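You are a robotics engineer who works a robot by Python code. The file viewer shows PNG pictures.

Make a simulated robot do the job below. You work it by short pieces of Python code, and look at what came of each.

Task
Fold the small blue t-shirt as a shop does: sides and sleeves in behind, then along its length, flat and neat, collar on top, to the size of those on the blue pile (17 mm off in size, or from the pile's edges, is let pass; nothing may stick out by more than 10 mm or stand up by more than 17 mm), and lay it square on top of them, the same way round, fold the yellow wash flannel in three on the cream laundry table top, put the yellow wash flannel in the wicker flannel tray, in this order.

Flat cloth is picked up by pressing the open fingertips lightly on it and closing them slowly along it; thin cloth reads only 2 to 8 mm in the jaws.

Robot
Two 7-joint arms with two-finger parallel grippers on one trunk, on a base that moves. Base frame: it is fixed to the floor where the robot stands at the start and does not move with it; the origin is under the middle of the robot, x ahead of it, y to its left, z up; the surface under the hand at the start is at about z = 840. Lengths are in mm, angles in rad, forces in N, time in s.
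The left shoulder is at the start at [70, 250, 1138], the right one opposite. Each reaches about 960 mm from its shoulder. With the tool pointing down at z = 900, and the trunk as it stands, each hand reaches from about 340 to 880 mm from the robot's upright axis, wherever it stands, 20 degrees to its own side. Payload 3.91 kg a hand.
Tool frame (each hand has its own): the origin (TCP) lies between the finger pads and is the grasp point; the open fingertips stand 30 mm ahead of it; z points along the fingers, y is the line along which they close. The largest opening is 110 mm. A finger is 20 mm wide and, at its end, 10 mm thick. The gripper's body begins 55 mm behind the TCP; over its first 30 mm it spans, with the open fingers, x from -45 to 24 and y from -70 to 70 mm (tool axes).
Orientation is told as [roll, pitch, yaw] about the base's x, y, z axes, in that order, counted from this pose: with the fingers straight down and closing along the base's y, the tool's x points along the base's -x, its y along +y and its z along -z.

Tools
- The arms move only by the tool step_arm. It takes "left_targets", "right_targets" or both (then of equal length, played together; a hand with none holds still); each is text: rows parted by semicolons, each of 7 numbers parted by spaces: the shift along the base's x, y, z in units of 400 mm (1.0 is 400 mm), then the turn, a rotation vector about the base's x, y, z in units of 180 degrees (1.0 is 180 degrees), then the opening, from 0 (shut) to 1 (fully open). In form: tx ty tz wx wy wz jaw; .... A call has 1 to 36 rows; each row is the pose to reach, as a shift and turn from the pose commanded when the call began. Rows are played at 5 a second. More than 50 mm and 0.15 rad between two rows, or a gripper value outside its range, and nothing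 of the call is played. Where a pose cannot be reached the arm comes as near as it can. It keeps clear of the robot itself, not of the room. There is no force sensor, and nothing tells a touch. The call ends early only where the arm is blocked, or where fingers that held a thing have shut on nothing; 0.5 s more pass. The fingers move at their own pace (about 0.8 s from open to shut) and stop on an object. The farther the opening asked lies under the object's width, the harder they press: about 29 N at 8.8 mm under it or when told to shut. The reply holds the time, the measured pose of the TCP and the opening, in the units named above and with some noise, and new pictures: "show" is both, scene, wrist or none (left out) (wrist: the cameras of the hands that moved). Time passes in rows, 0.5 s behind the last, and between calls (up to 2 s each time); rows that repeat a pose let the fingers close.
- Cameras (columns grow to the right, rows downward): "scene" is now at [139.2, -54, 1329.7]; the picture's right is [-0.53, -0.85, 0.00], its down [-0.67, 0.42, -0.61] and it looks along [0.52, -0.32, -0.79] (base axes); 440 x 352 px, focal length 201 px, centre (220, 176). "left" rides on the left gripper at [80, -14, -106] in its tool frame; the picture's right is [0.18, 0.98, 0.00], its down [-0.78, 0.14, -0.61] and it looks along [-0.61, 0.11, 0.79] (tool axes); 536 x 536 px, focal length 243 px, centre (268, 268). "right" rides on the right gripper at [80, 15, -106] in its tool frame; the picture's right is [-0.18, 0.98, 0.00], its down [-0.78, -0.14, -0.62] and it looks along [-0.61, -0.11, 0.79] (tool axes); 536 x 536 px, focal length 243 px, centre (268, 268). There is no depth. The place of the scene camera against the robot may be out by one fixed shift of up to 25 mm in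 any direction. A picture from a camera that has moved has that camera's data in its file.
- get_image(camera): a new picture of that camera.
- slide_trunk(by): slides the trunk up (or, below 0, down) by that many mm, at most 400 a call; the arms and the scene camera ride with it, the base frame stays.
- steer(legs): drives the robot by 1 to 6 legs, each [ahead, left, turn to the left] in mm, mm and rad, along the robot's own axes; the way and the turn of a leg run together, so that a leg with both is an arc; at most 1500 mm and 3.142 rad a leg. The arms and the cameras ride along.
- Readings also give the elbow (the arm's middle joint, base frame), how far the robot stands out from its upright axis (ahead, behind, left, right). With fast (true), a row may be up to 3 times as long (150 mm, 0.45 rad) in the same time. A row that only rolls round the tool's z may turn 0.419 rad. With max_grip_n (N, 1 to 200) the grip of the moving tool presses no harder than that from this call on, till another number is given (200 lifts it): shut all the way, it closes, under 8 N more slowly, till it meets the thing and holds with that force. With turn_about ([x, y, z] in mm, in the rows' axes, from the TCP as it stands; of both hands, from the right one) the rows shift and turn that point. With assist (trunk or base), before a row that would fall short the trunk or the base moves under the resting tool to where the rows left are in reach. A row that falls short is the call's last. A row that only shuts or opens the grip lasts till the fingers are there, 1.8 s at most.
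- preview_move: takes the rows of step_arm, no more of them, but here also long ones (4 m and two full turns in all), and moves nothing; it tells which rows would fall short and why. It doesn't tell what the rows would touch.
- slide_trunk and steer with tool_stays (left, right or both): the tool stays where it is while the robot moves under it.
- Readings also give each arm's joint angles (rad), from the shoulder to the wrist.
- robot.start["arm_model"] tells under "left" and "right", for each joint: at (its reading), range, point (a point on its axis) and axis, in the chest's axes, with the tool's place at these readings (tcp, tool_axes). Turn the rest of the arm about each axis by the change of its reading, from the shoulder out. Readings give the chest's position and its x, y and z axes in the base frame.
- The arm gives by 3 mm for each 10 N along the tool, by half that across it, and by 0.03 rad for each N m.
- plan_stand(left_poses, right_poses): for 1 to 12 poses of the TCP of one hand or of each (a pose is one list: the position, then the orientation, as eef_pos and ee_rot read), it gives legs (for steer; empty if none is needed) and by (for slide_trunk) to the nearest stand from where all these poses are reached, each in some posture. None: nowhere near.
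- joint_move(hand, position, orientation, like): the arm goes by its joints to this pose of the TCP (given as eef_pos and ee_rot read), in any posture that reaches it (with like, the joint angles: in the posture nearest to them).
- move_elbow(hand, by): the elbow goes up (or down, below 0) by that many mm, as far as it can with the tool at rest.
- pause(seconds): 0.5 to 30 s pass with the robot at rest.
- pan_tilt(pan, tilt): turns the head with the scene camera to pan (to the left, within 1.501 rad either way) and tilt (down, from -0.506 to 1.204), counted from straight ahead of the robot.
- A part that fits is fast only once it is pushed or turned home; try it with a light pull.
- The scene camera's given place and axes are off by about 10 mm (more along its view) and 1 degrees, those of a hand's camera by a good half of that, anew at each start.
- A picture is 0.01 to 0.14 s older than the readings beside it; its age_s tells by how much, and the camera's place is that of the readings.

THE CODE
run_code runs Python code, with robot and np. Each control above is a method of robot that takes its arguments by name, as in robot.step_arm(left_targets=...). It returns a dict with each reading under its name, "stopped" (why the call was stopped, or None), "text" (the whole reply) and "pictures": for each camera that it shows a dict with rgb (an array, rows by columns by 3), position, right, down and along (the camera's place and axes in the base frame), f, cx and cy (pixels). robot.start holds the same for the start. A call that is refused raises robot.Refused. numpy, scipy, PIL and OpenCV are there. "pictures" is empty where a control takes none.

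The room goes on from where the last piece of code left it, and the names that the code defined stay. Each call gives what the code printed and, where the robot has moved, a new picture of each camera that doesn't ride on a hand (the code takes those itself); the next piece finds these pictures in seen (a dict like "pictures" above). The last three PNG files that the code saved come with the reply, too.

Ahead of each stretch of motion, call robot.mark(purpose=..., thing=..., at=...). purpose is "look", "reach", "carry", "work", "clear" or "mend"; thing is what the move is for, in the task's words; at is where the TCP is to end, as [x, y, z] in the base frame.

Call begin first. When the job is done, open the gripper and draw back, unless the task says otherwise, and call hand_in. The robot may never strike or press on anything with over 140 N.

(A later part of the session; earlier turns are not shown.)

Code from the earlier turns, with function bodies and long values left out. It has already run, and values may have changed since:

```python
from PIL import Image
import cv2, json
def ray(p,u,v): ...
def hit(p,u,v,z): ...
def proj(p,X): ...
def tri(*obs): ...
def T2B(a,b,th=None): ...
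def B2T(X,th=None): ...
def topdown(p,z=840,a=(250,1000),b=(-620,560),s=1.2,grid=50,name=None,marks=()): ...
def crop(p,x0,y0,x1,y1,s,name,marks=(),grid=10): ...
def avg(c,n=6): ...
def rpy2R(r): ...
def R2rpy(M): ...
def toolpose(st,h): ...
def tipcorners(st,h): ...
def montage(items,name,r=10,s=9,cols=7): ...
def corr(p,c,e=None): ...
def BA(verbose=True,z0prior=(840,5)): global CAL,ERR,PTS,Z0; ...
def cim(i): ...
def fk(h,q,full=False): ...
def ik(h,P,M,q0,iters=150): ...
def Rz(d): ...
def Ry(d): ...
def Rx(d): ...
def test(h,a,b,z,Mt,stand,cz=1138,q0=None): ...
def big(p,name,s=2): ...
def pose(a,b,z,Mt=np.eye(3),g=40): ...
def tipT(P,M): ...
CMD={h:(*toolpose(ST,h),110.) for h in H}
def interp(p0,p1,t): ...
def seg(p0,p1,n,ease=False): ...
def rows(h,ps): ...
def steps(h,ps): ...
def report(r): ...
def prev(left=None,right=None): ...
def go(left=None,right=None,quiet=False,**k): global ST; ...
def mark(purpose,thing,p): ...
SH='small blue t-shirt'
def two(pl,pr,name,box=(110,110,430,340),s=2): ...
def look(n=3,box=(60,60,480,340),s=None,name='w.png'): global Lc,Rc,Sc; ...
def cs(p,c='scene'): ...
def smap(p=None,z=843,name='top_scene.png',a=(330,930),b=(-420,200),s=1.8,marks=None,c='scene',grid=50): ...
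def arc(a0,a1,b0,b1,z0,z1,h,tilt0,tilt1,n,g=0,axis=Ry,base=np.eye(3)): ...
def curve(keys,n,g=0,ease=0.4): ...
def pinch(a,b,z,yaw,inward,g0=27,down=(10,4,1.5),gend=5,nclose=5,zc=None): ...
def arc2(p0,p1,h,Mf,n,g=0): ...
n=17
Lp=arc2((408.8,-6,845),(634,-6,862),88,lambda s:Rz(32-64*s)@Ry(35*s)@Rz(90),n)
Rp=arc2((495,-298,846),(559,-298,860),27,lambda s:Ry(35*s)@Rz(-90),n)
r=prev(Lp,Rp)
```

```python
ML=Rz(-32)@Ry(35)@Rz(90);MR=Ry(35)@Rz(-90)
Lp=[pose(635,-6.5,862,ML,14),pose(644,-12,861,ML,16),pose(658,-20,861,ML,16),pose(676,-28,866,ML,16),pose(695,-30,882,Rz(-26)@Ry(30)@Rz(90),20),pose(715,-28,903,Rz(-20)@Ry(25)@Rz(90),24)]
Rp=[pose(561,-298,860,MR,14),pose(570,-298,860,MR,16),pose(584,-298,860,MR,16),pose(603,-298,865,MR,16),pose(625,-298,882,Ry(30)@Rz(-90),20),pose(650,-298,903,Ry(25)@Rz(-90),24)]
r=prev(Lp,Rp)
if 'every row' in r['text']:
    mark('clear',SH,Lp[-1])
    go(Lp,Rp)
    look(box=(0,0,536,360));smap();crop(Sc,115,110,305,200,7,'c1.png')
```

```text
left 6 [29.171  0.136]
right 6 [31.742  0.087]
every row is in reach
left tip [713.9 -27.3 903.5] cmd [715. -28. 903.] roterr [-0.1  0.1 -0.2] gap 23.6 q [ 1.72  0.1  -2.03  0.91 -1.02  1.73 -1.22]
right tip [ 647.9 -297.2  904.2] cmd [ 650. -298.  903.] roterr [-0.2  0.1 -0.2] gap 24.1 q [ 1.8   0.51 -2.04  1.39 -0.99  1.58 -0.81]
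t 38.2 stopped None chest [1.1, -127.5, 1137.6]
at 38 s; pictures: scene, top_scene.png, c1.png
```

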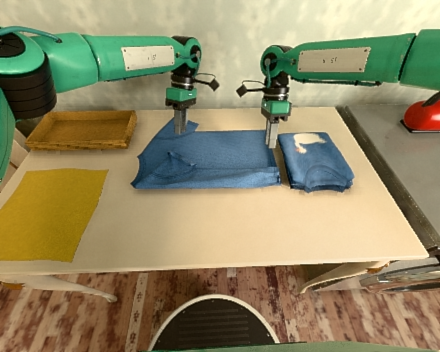

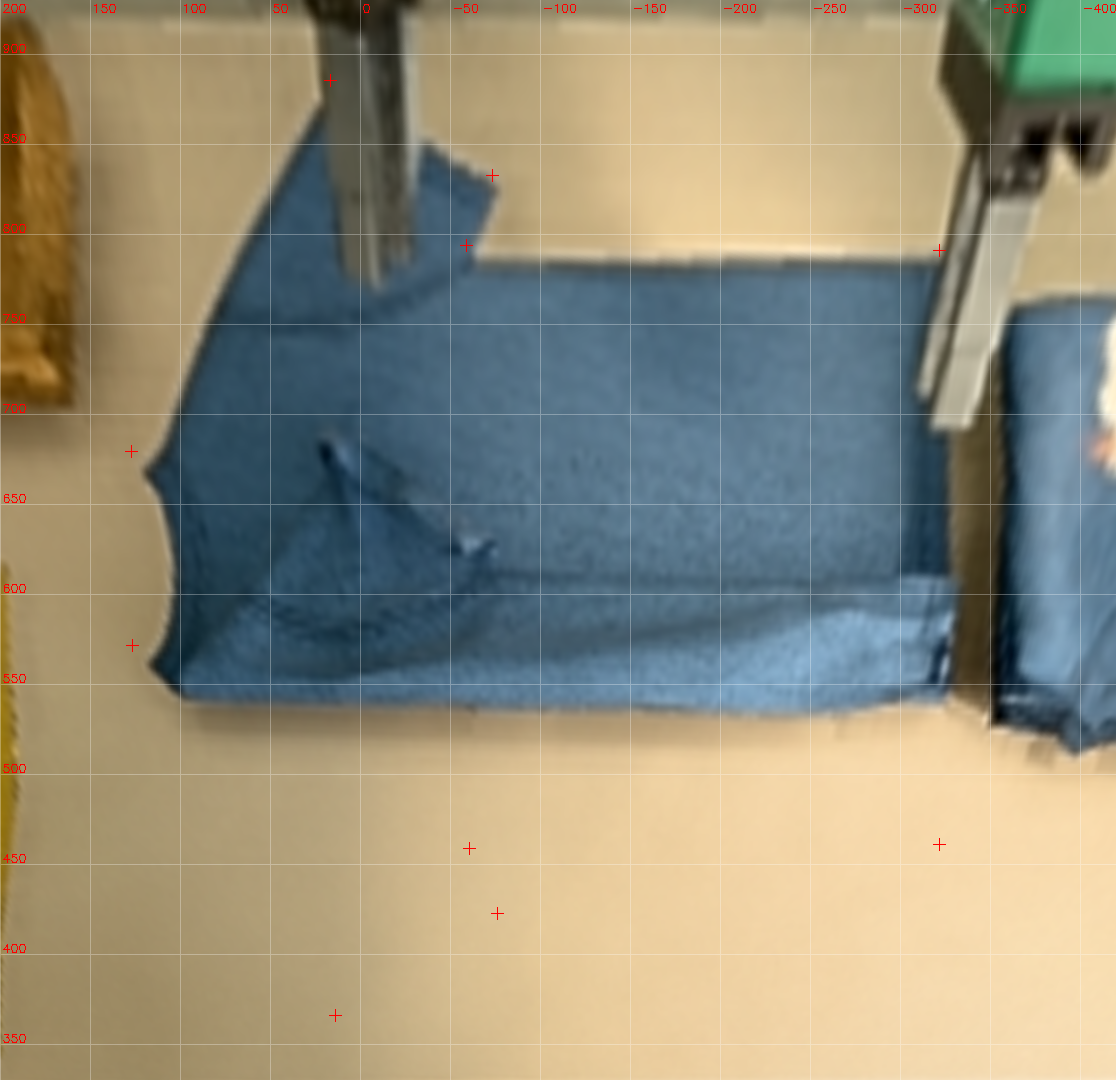

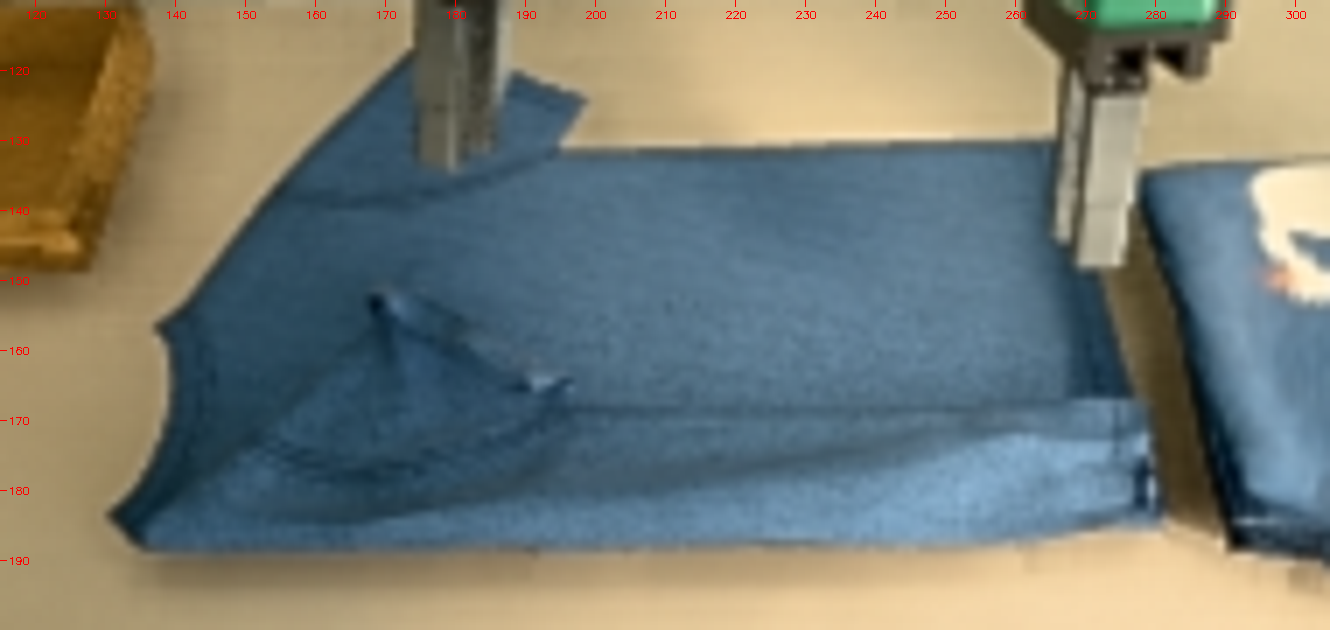

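```python
big(Lc,'left.png');big(Rc,'right.png')
```

```text
at 38 s; pictures: left.png, right.png
```

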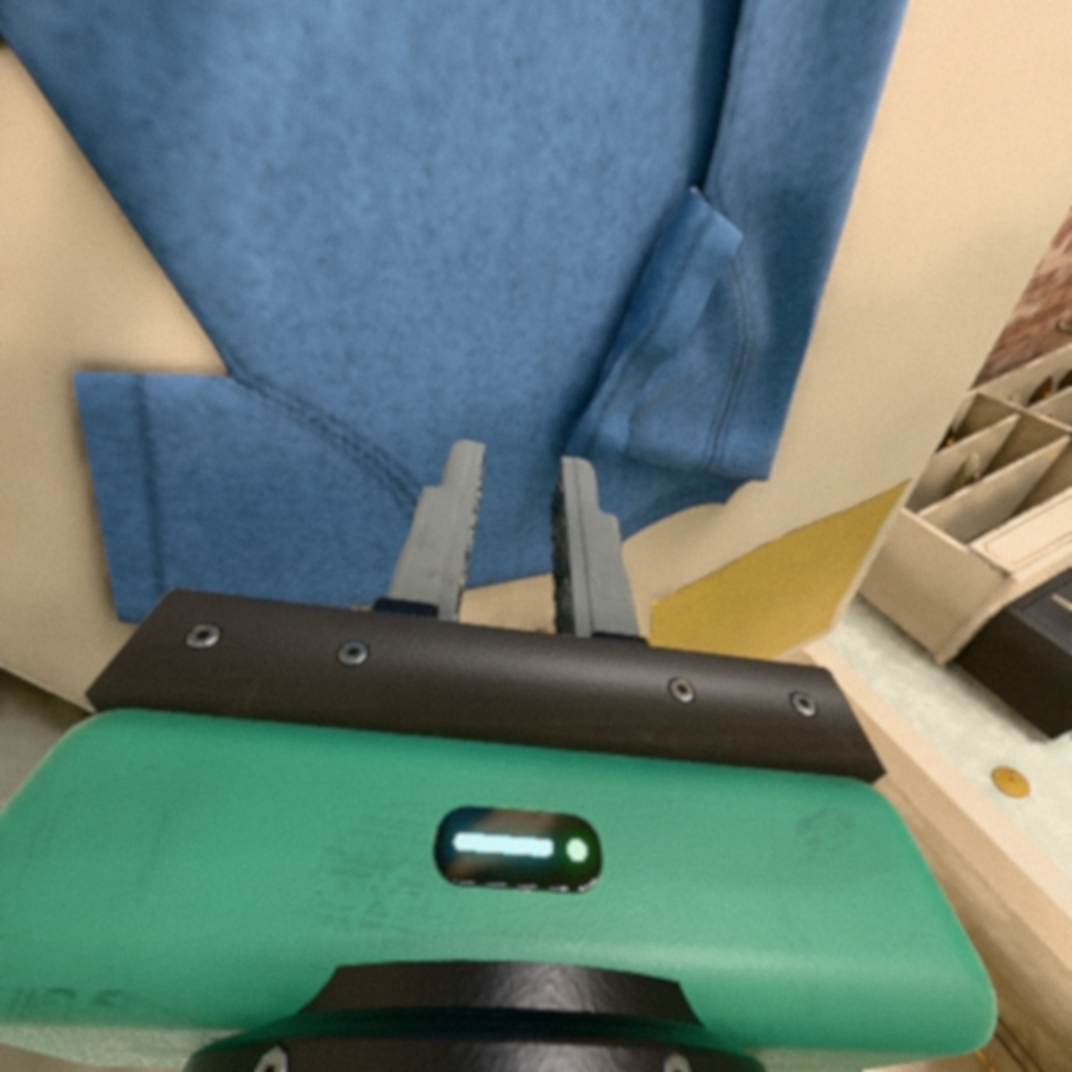

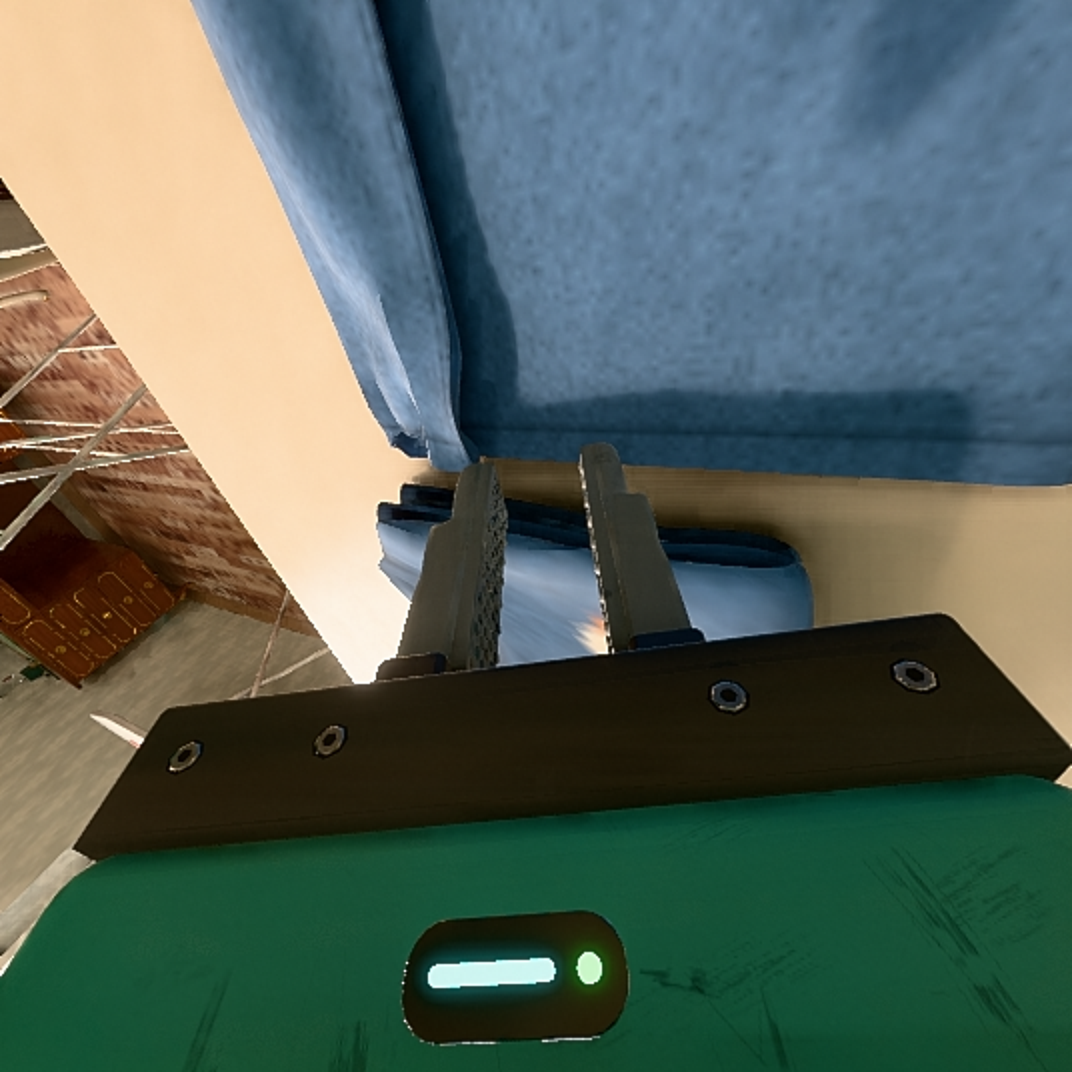

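```python
def T3(X): return np.r_[B2T(X),X[2]].round(1)
def P3(a,b,z): return np.r_[T2B(a,b),z]
Sq,Lq,Rq=cs(Sc),cs(Lc,'left'),cs(Rc,'right')
def epi(p,u,v,q,zs=range(843,890,5)): return [proj(q,hit(p,u,v,z)) for z in zs]
m=[]
for u,v in [(371,119),(347,94),(313,212),(384,239)]: m+=epi(Lq,u,v,Sq)
S8=avg('scene',10)
g=S8['rgb'].astype(float);g=np.clip((g-20)*2.2,0,255).astype(np.uint8)
crop(g,125,140,215,195,14,'c1.png',marks=m)
g=Lc['rgb'].astype(float);g=np.clip((g-20)*1.5,0,255).astype(np.uint8)
crop(g,260,70,420,270,5,'c2.png')
for u,v in [(371,119),(347,94),(313,212),(384,239),(405,160),(452,5)]: print([T3(hit(Lq,u,v,z)).tolist() for z in (843,853,863,873)])
for u,v in [(96,3),(140,100),(185,205)]: print([T3(hit(Rq,u,v,z)).tolist() for z in (843,853,863,873)])
```

```text
[[577.7, -51.3, 843.0], [587.0, -55.7, 853.0], [596.4, -60.0, 863.0], [605.7, -64.3, 873.0]]
[[604.9, -75.1, 843.0], [612.7, -78.1, 853.0], [620.6, -81.1, 863.0], [628.4, -84.1, 873.0]]
[[635.3, 19.3, 843.0], [641.5, 11.1, 853.0], [647.6, 2.8, 863.0], [653.8, -5.4, 873.0]]
[[522.2, 110.9, 843.0], [534.6, 97.6, 853.0], [547.0, 84.3, 863.0], [559.4, 70.9, 873.0]]
[[523.2, 0.7, 843.0], [535.6, -6.5, 853.0], [548.0, -13.7, 863.0], [560.3, -20.9, 873.0]]
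[[518.4, -110.5, 843.0], [531.0, -111.5, 853.0], [543.7, -112.5, 863.0], [556.3, -113.6, 873.0]]
[[517.7, -159.9, 843.0], [529.1, -163.5, 853.0], [540.6, -167.1, 863.0], [552.0, -170.7, 873.0]]
[[520.9, -214.5, 843.0], [532.1, -214.9, 853.0], [543.4, -215.3, 863.0], [554.6, -215.7, 873.0]]
[[522.5, -303.8, 843.0], [533.6, -299.0, 853.0], [544.8, -294.1, 863.0], [555.9, -289.3, 873.0]]
at 38 s; pictures: c1.png, c2.png
```

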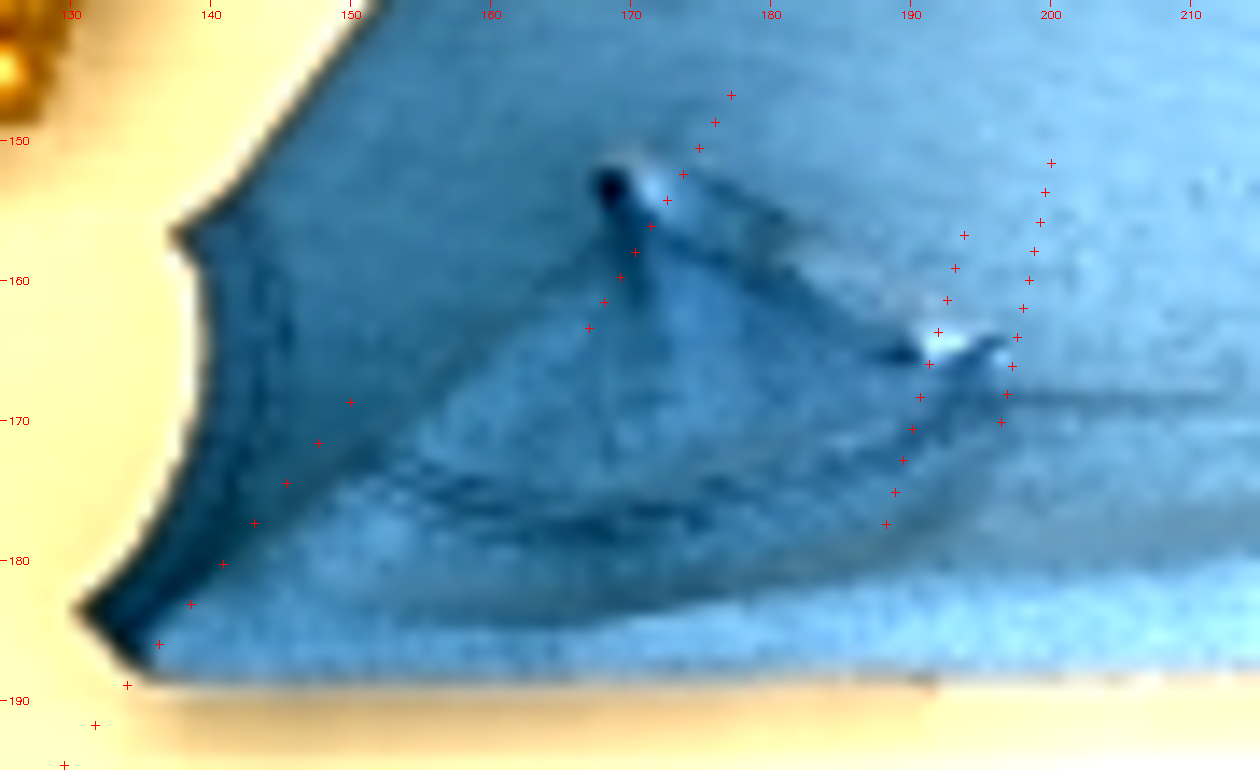

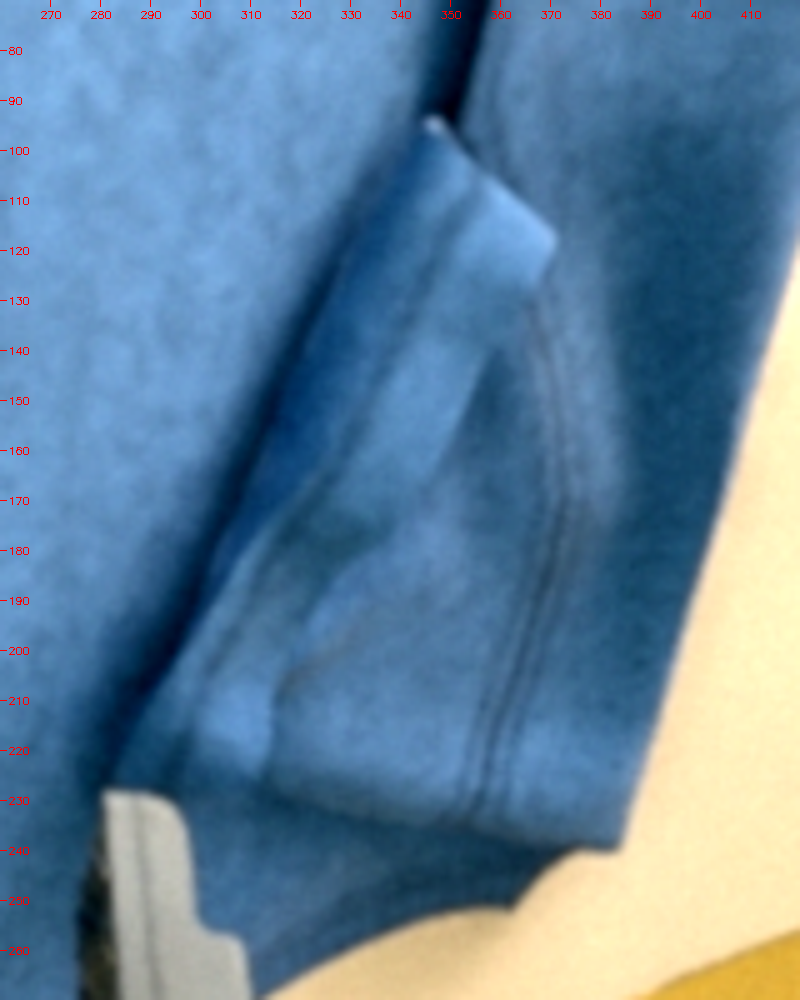

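```python
def Mrot(yaw1,tilt,yaw2): return Rz(yaw1)@Ry(tilt)@Rz(yaw2)
n=15
pa=pose(606,-17,880,Rz(-34),40)
Lp=[]
for i in range(1,n+1):
    s=i/n
    Lp.append(pose(715+(606-715)*s,-28+11*s,903-23*s**3,Rz(-20)@Ry(25*(1-s))@Rz(90-104*s),24+16*s))
d=np.array([0.83,-0.56])
Lp+=[pose(605,-16.5,z,Rz(-34),40) for z in (866,856)]
for t,z in [(4,851.5),(13,850.5),(23,850),(33,850),(43,849.5),(53,849.5),(63,849.5),(73,850),(81,857),(88,872),(94,892)]:
    Lp.append(pose(605+d[0]*t,-16.5+d[1]*t,z,Rz(-34),40))
pr=pose(768,-298,872,Rz(-90),27)
Rp=seg(CMD['right'],pr,12,True);Rp+=[pr]*(len(Lp)-len(Rp))
r=prev(Lp,Rp)
if 'every row' in r['text']:
    mark('mend',SH,Lp[-1])
    go(Lp,Rp)
    look(box=(0,0,536,360));smap();big(Lc,'left.png')
```

```text
left 28 [20.883  0.124]
right 28 [11.588  0.046]
every row is in reach
left tip [682.3 -68.9 892.9] cmd [683.  -69.1 892. ] roterr [-0.2  0.  -0.1] gap 40.4 q [ 1.71  0.31 -1.84  1.47 -1.41  1.36 -2.63]
right tip [ 767.  -297.4  872.4] cmd [ 768. -298.  872.] roterr [ 0.   0.  -0.2] gap 27.1 q [ 1.78  0.46 -2.06  1.27 -1.26  1.25 -0.84]
t 45.0 stopped None chest [1.1, -127.2, 1137.1]
at 45 s; pictures: scene, top_scene.png, left.png
```

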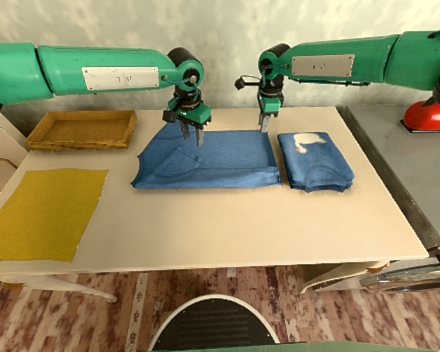

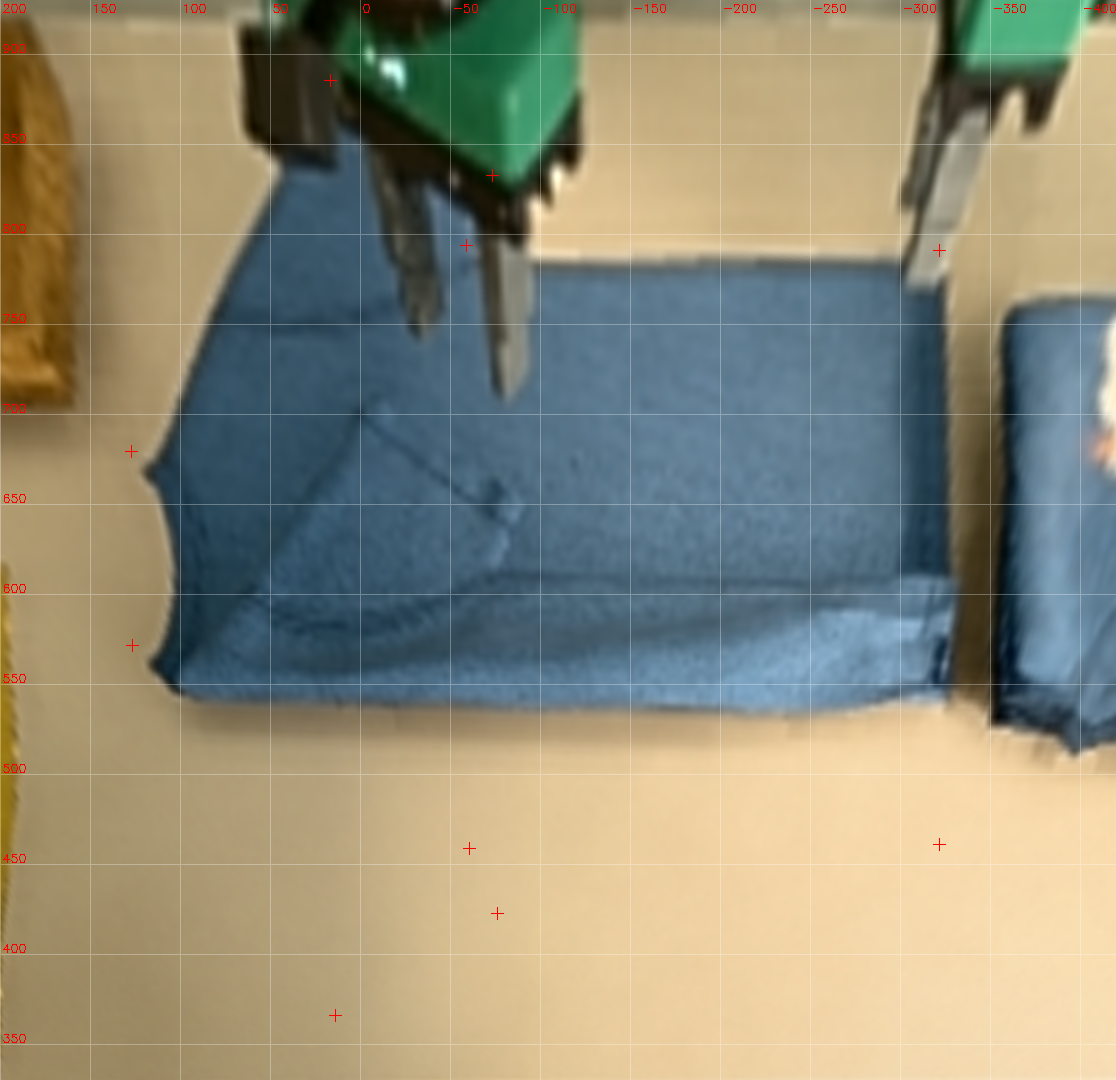

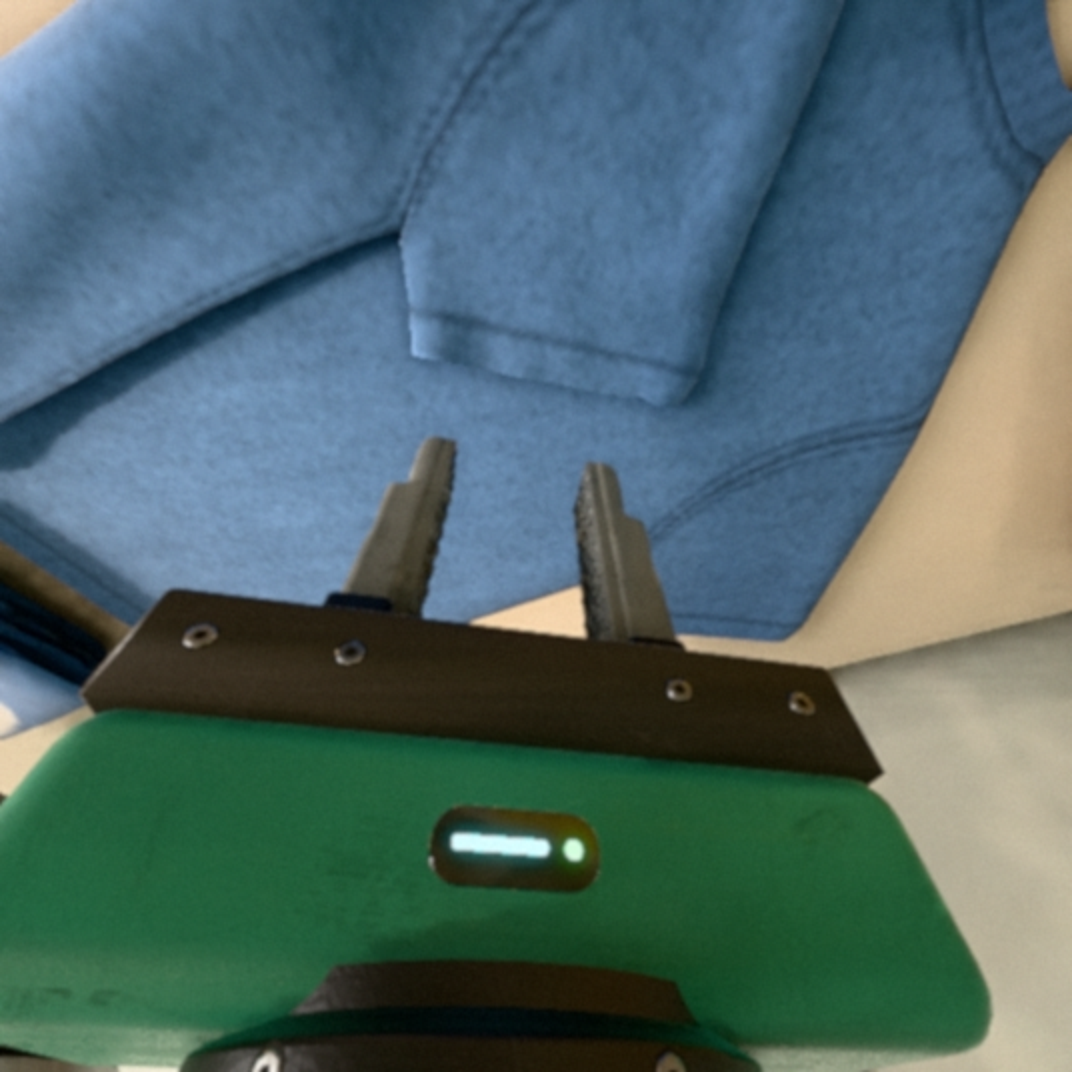

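```python
pl=pose(837,-21.5,866,Rz(59.5),27)
Lp=seg(CMD['left'],pl,13)
Rp=seg(CMD['right'],pose(768,-295,866,Rz(-90),27),13)
r=prev(Lp,Rp)
def hmap(la,lb,ra,rb,z=844,r=70,name='t.png'):
    s=350/r
    a=topdown(cs(Lc,'left'),z=z,a=(la-r,la+r),b=(lb-r,lb+r),s=s,grid=10 if r<=80 else 20)
    b=topdown(cs(Rc,'right'),z=z,a=(ra-r,ra+r),b=(rb-r,rb+r),s=s,grid=10 if r<=80 else 20)
    Image.fromarray(np.hstack([a,b])).save(name)
if 'every row' in r['text']:
    mark('reach',SH,Lp[-1])
    go(Lp,Rp)
    look();hmap(830,-30,760,-290)
```

```text
left 13 [12.559  0.126]
right 13 [0.516 0.   ]
every row is in reach
left tip [836.3 -21.9 866.7] cmd [837.  -21.5 866. ] roterr [-0.2 -0.   0.1] gap 28.3 q [ 1.61  0.1  -1.88  0.72 -1.31  1.4  -1.52]
right tip [ 766.3 -294.3  866.9] cmd [ 768. -295.  866.] roterr [ 0.   0.  -0.2] gap 27.1 q [ 1.77  0.45 -2.07  1.27 -1.27  1.24 -0.83]
t 48.0 stopped None chest [1.5, -127.5, 1137.7]
at 48 s; pictures: scene, w.png, t.png
```

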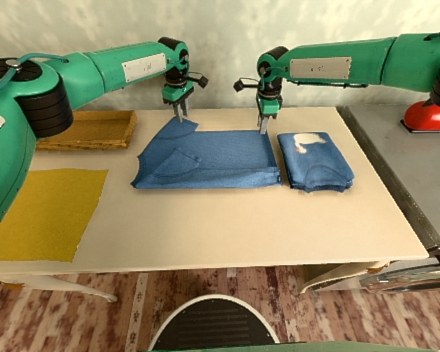

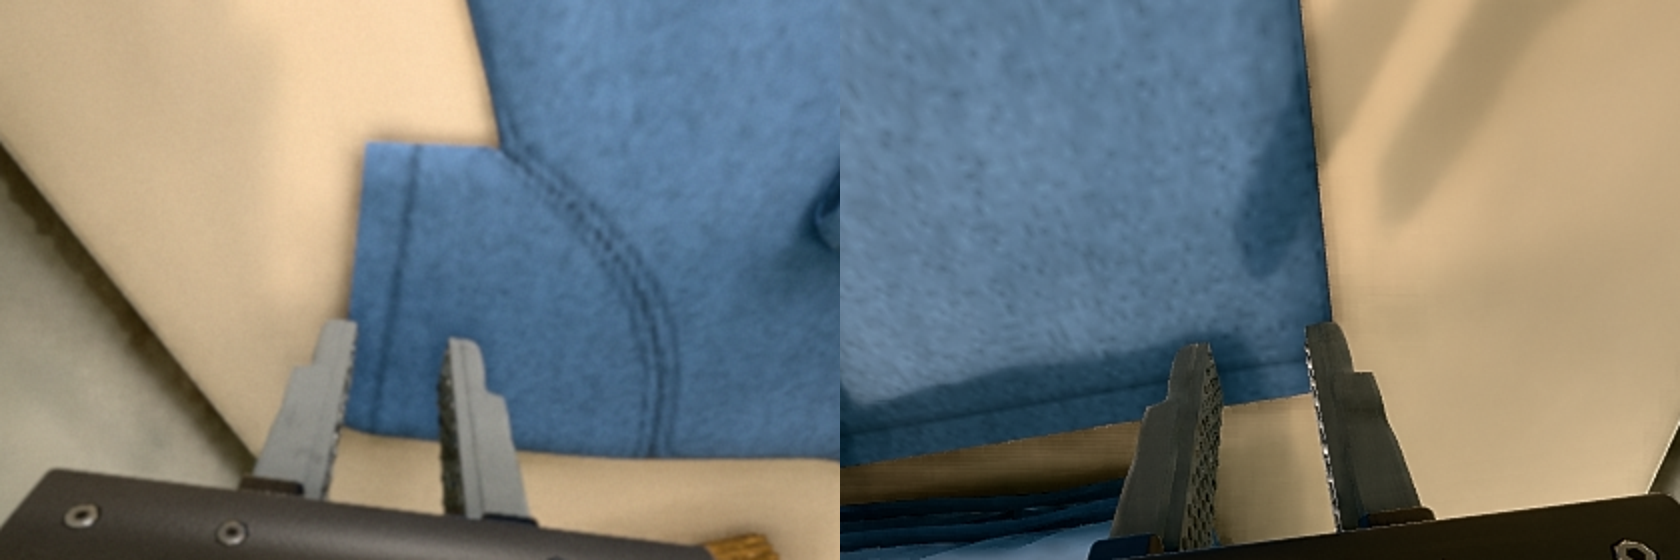

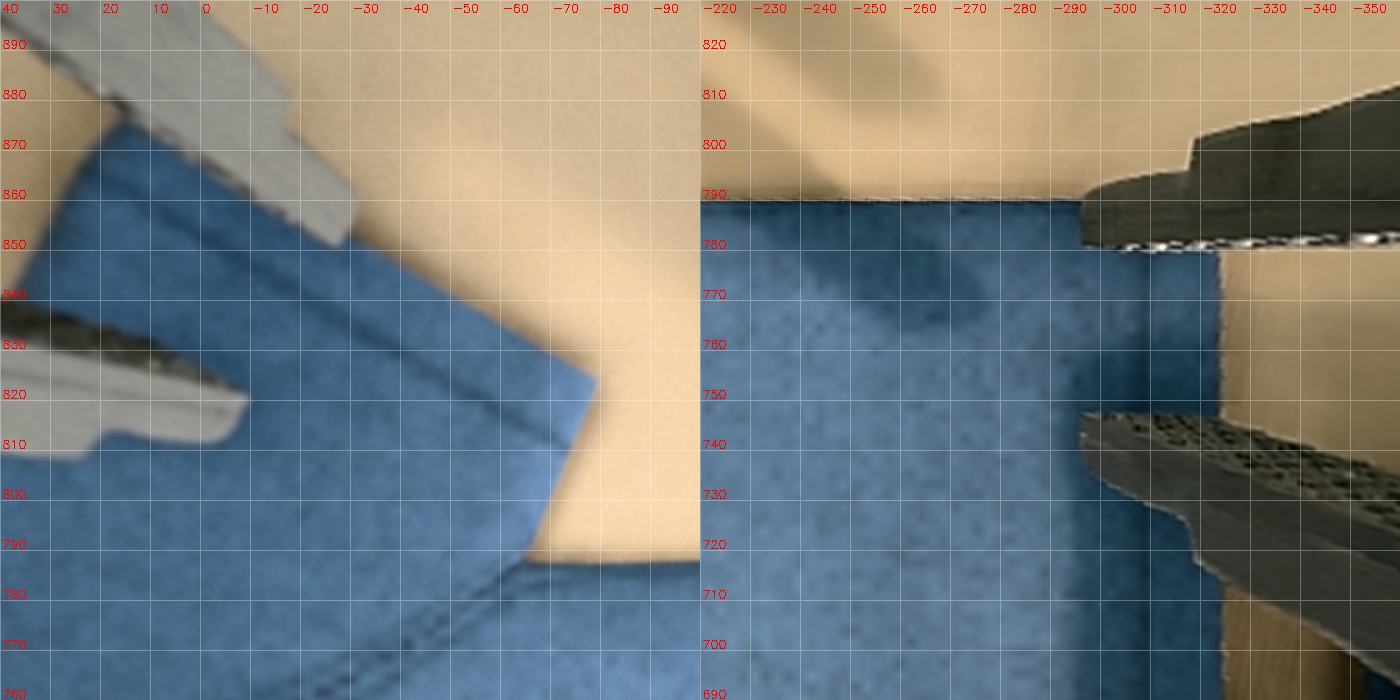

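```python
def dopinch(specL=None,specR=None,thing=SH,purpose='reach',press=(2.0,4.5)):
    sp={h:dict(s) for h,s in (('left',specL),('right',specR)) if s}
    full={h:pinch(**s) for h,s in sp.items()}
    k=len(next(iter(sp.values())).get('down',(10,4,1.5)))+1
    mark(purpose,thing,next(iter(full.values()))[-1])
    r=go(**{h:p[:k] for h,p in full.items()})
    for h,s in sp.items():
        d=tipT(*toolpose(r,h))[2]-s['z']
        print(h,'pressed by',round(d,1))
        if d<press[0]: s['z']-=3.2-d+0.5
        elif d>press[1]: s['z']+=d-3.2
    full={h:pinch(**s) for h,s in sp.items()}
    return go(**{h:p[k-1:] for h,p in full.items()})
dopinch(dict(a=838,b=-24,z=841,yaw=59.5,inward=149.5,g0=24,nclose=4),dict(a=775.5,b=-296,z=842,yaw=-90,inward=180,g0=24,nclose=4))
look();smap();
```

```text
left tip [837.3 -24.5 846.7] cmd [838. -24. 841.] roterr [ 0.1 -0.2  0.1] gap 23.6 q [ 1.58  0.08 -1.89  0.68 -1.32  1.37 -1.54]
right tip [ 773.5 -295.5  846.2] cmd [ 775.5 -296.   842. ] roterr [ 0.1 -0.  -0.2] gap 24.1 q [ 1.73  0.44 -2.06  1.22 -1.27  1.23 -0.86]
t 49.4 stopped None chest [-0.1, -126.8, 1137.9]
left pressed by 5.7
right pressed by 4.2
left tip [829.8 -19.8 846.6] cmd [829.8 -19.2 843.5] roterr [-0.2 -0.   0.1] gap 3.0 q [ 1.61  0.11 -1.93  0.76 -1.28  1.35 -1.51]
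right tip [ 765.2 -295.4  846.2] cmd [ 766. -296.  842.] roterr [ 0.3 -0.3 -0.2] gap 2.4 q [ 1.74  0.46 -2.07  1.27 -1.29  1.21 -0.83]
t 51.5 stopped None chest [0.3, -126.6, 1136.4]
at 52 s; pictures: scene, w.png, top_scene.png
```

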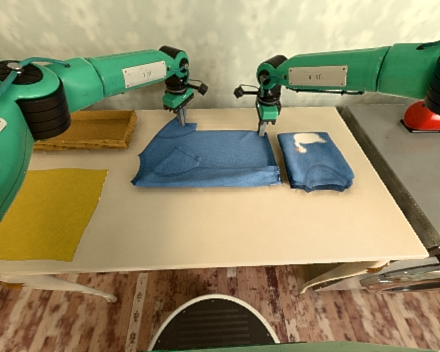

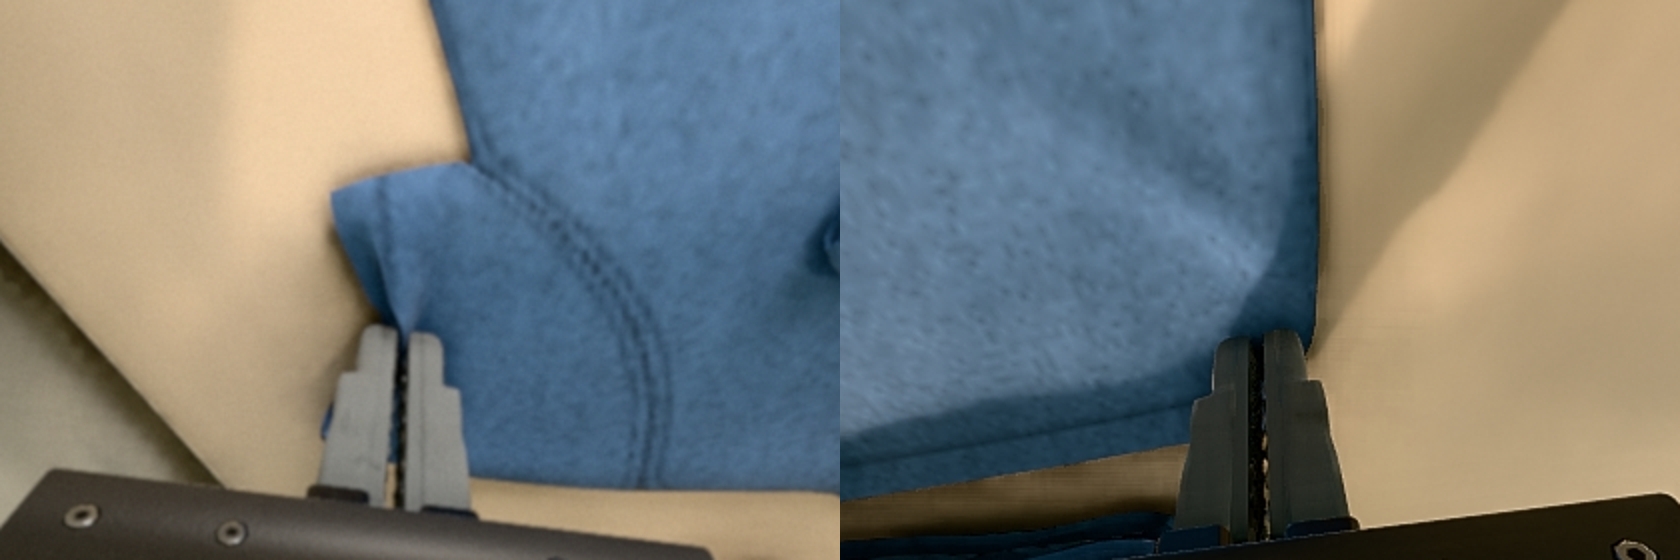

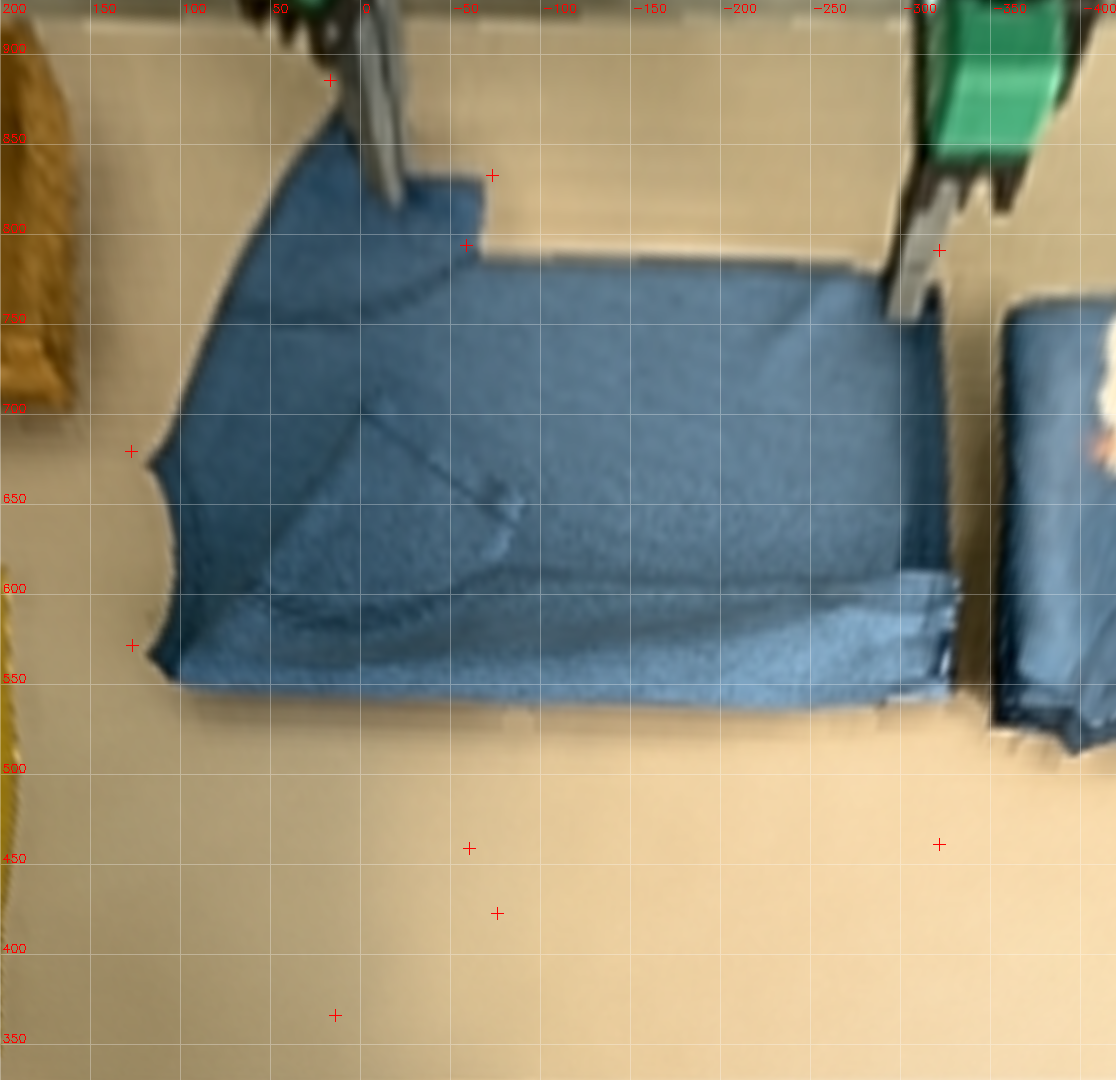

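```python
n=17
Lp=arc2((829.8,-19.2,847),(634,-22,866),74,lambda s:Rz(-30.5+48*s)@Ry(-45*s)@Rz(90),n)
Rp=arc2((766,-296,846),(684,-296,863),30,lambda s:Ry(-42*s)@Rz(-90),n)
r=prev(Lp,Rp)
if 'every row' in r['text']:
    mark('work',SH,Lp[-1])
    go(Lp,Rp)
    look(box=(60,0,480,360));smap()
```

```text
left 17 [23.823  0.083]
right 17 [10.782  0.053]
every row is in reach
left tip [632.6 -22.2 866.9] cmd [634. -22. 866.] roterr [ 0.1  0.  -0.1] gap 2.5 q [ 1.83  0.29 -2.18  2.05 -2.3   1.42  0.68]
right tip [ 682.2 -295.   864.4] cmd [ 684. -296.  863.] roterr [-0.   0.   0.1] gap 2.2 q [ 1.83  0.7  -2.2   2.07 -2.47  1.05  0.19]
t 55.5 stopped None chest [-0.0, -126.6, 1138.7]
at 56 s; pictures: scene, w.png, top_scene.png
```

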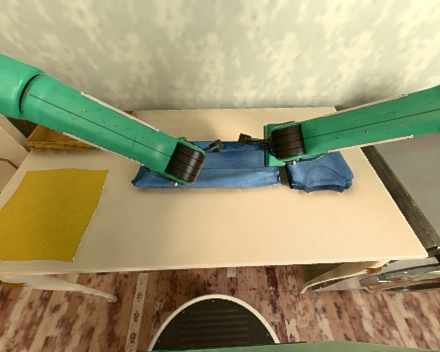

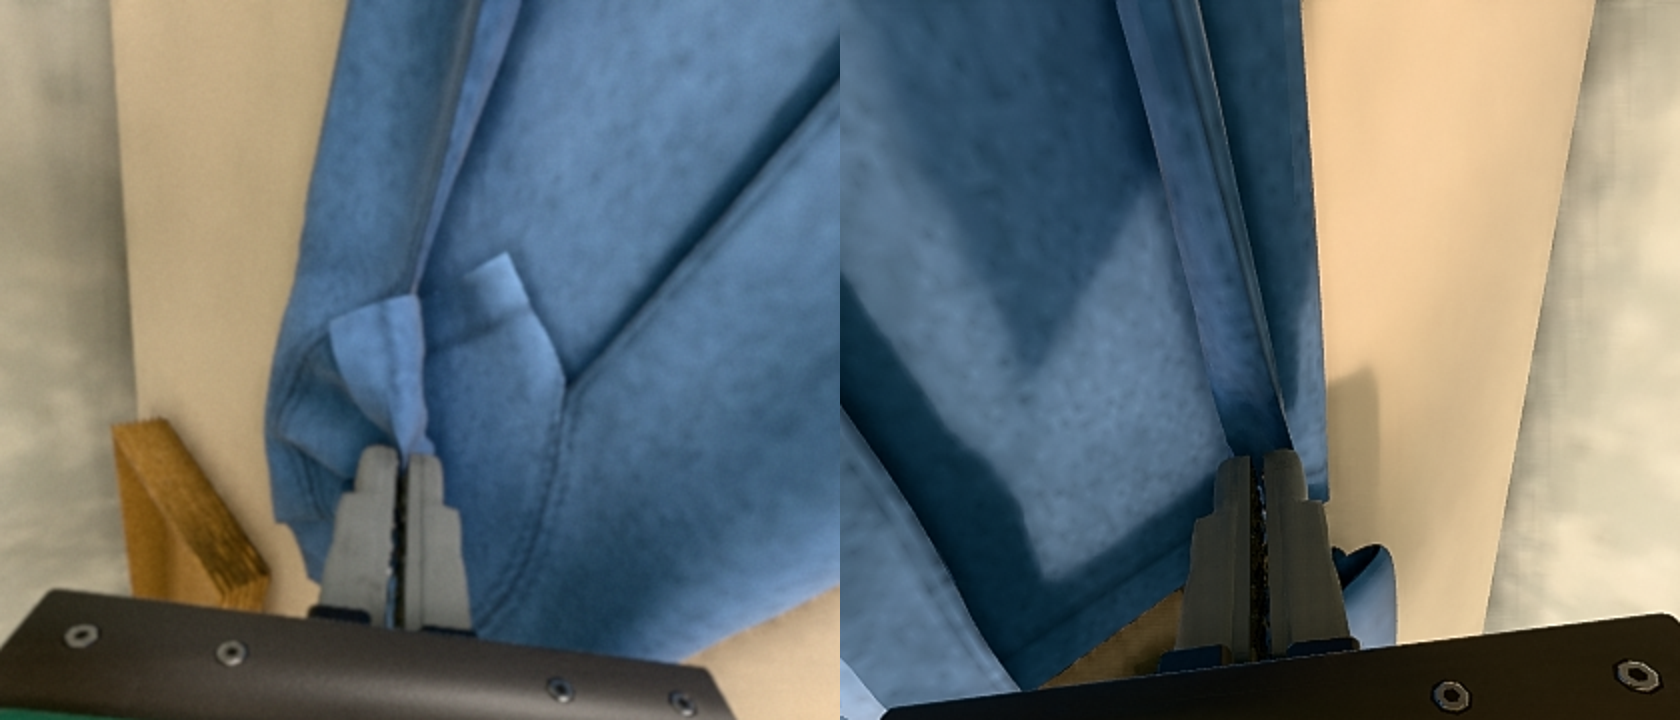

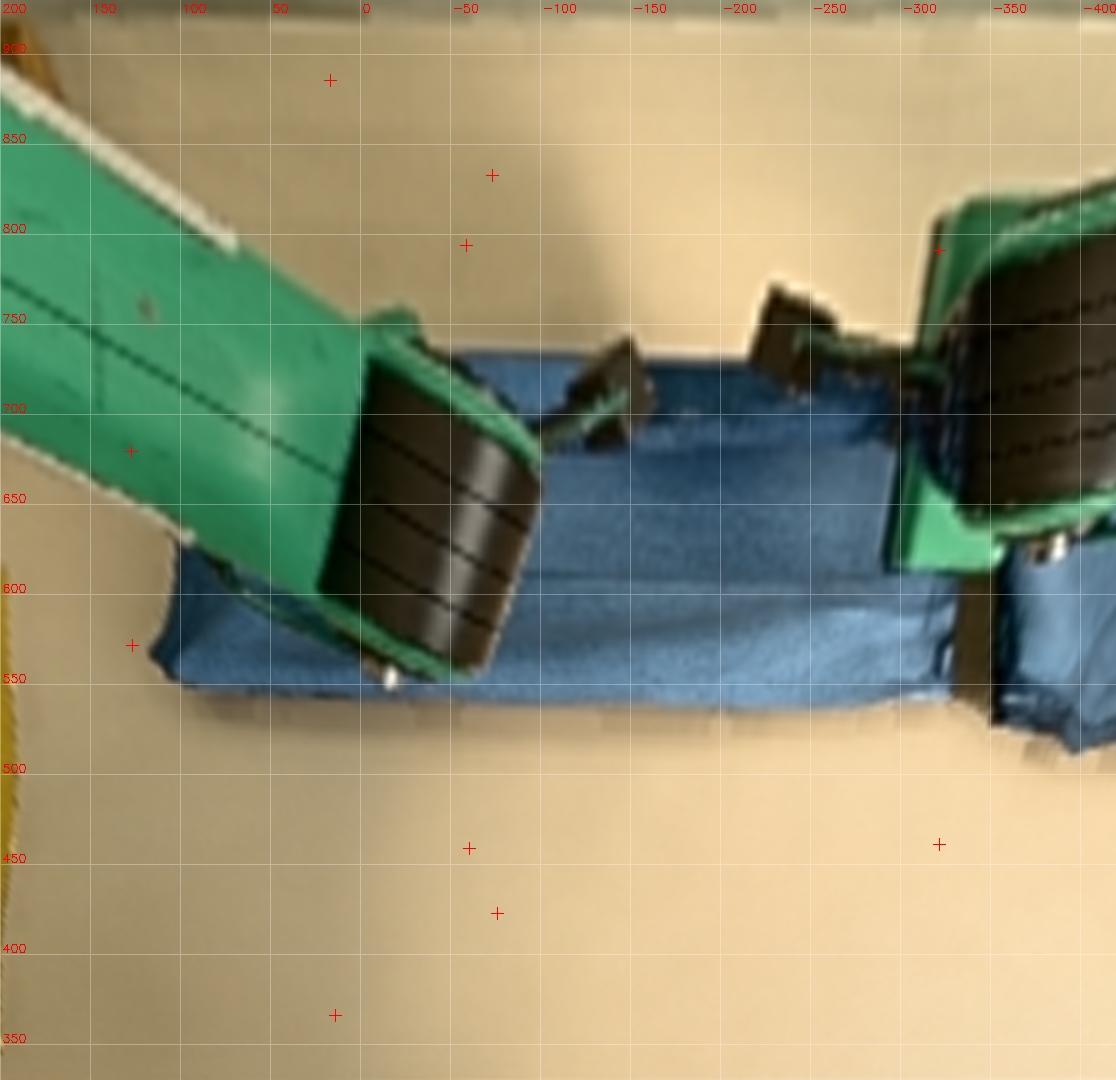

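```python
def bluemask(rgb):
    r=rgb.astype(float);return (r[...,2]>r[...,0]+6)&(r[...,2]>r[...,1]*0.98)
def silh(p,c,bs,a0,a1,z=843,r=8.0):
    "walk from a0 (outside) to a1 (inside) at each b; give first blue a at plane z and the outer extent of a loop of radius r"
    q=cs(p,c);f=p['rgb'].astype(np.float32);m=f[...,2]-f[...,0];out=[]
    o=T3(q['position'])
    for b in bs:
        A=np.arange(a0,a1,0.25*np.sign(a1-a0));X=np.c_[T2B(A,np.full_like(A,b)),np.full_like(A,z)]
        uv=proj(q,X).astype(np.float32)-0.5
        if uv.min()<0 or uv[:,0].max()>m.shape[1]-1 or uv[:,1].max()>m.shape[0]-1: 
            ok=(uv.min(1)>0)&(uv[:,0]<m.shape[1]-1)&(uv[:,1]<m.shape[0]-1);A=A[ok];uv=uv[ok]
            if len(A)<10: continue
        v=cv2.remap(m,uv[None,:,0],uv[None,:,1],cv2.INTER_LINEAR)[0]
        i=np.argmax(v>-8)
        if i==0: continue
        s=np.sign(a0-a1);k=(A[i]-o[0])/(o[2]-z)
        ac=A[i]-k*(841+r-z)-s*r*np.hypot(1,k)
        out.append((b,round(float(A[i]),1),round(float(ac+s*r),1)))
    return out
print(silh(Lc,'left',[110,90,60,30,0,-30,-60,-90,-120,-150],790,680))
print(silh(Rc,'right',[-160,-190,-220,-250,-280,-310],790,680))
print(silh(Sc,'scene',[-60,-80,-180,-200,-280],790,680))
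print(silh(Sc,'scene',[90,60,30,0,-60,-100,-150,-200,-250,-280,-310],490,600))
big(Lc,'left.png');big(Rc,'right.png')
```

```text
[(90, 718.2, 707.0), (60, 733.2, 720.5), (30, 736.8, 723.7), (0, 736.2, 723.3), (-30, 733.8, 721.0), (-60, 735.5, 722.6), (-90, 734.8, 721.9)]
[(-190, 738.5, 728.1), (-220, 737.0, 726.7), (-250, 735.8, 725.6), (-280, 734.2, 724.3), (-310, 732.5, 722.7)]
[(-60, 734.5, 724.4), (-80, 735.0, 724.9), (-180, 729.5, 719.5), (-200, 729.0, 719.0), (-280, 723.5, 713.6)]
[(90, 546.8, 544.3), (60, 543.8, 541.3), (30, 542.5, 540.1), (0, 540.8, 538.4), (-60, 540.0, 537.6), (-100, 538.2, 535.9), (-150, 539.0, 536.6), (-200, 536.5, 534.1), (-250, 536.2, 533.9), (-280, 538.2, 535.9), (-310, 541.2, 538.9)]
at 56 s; pictures: left.png, right.png
```

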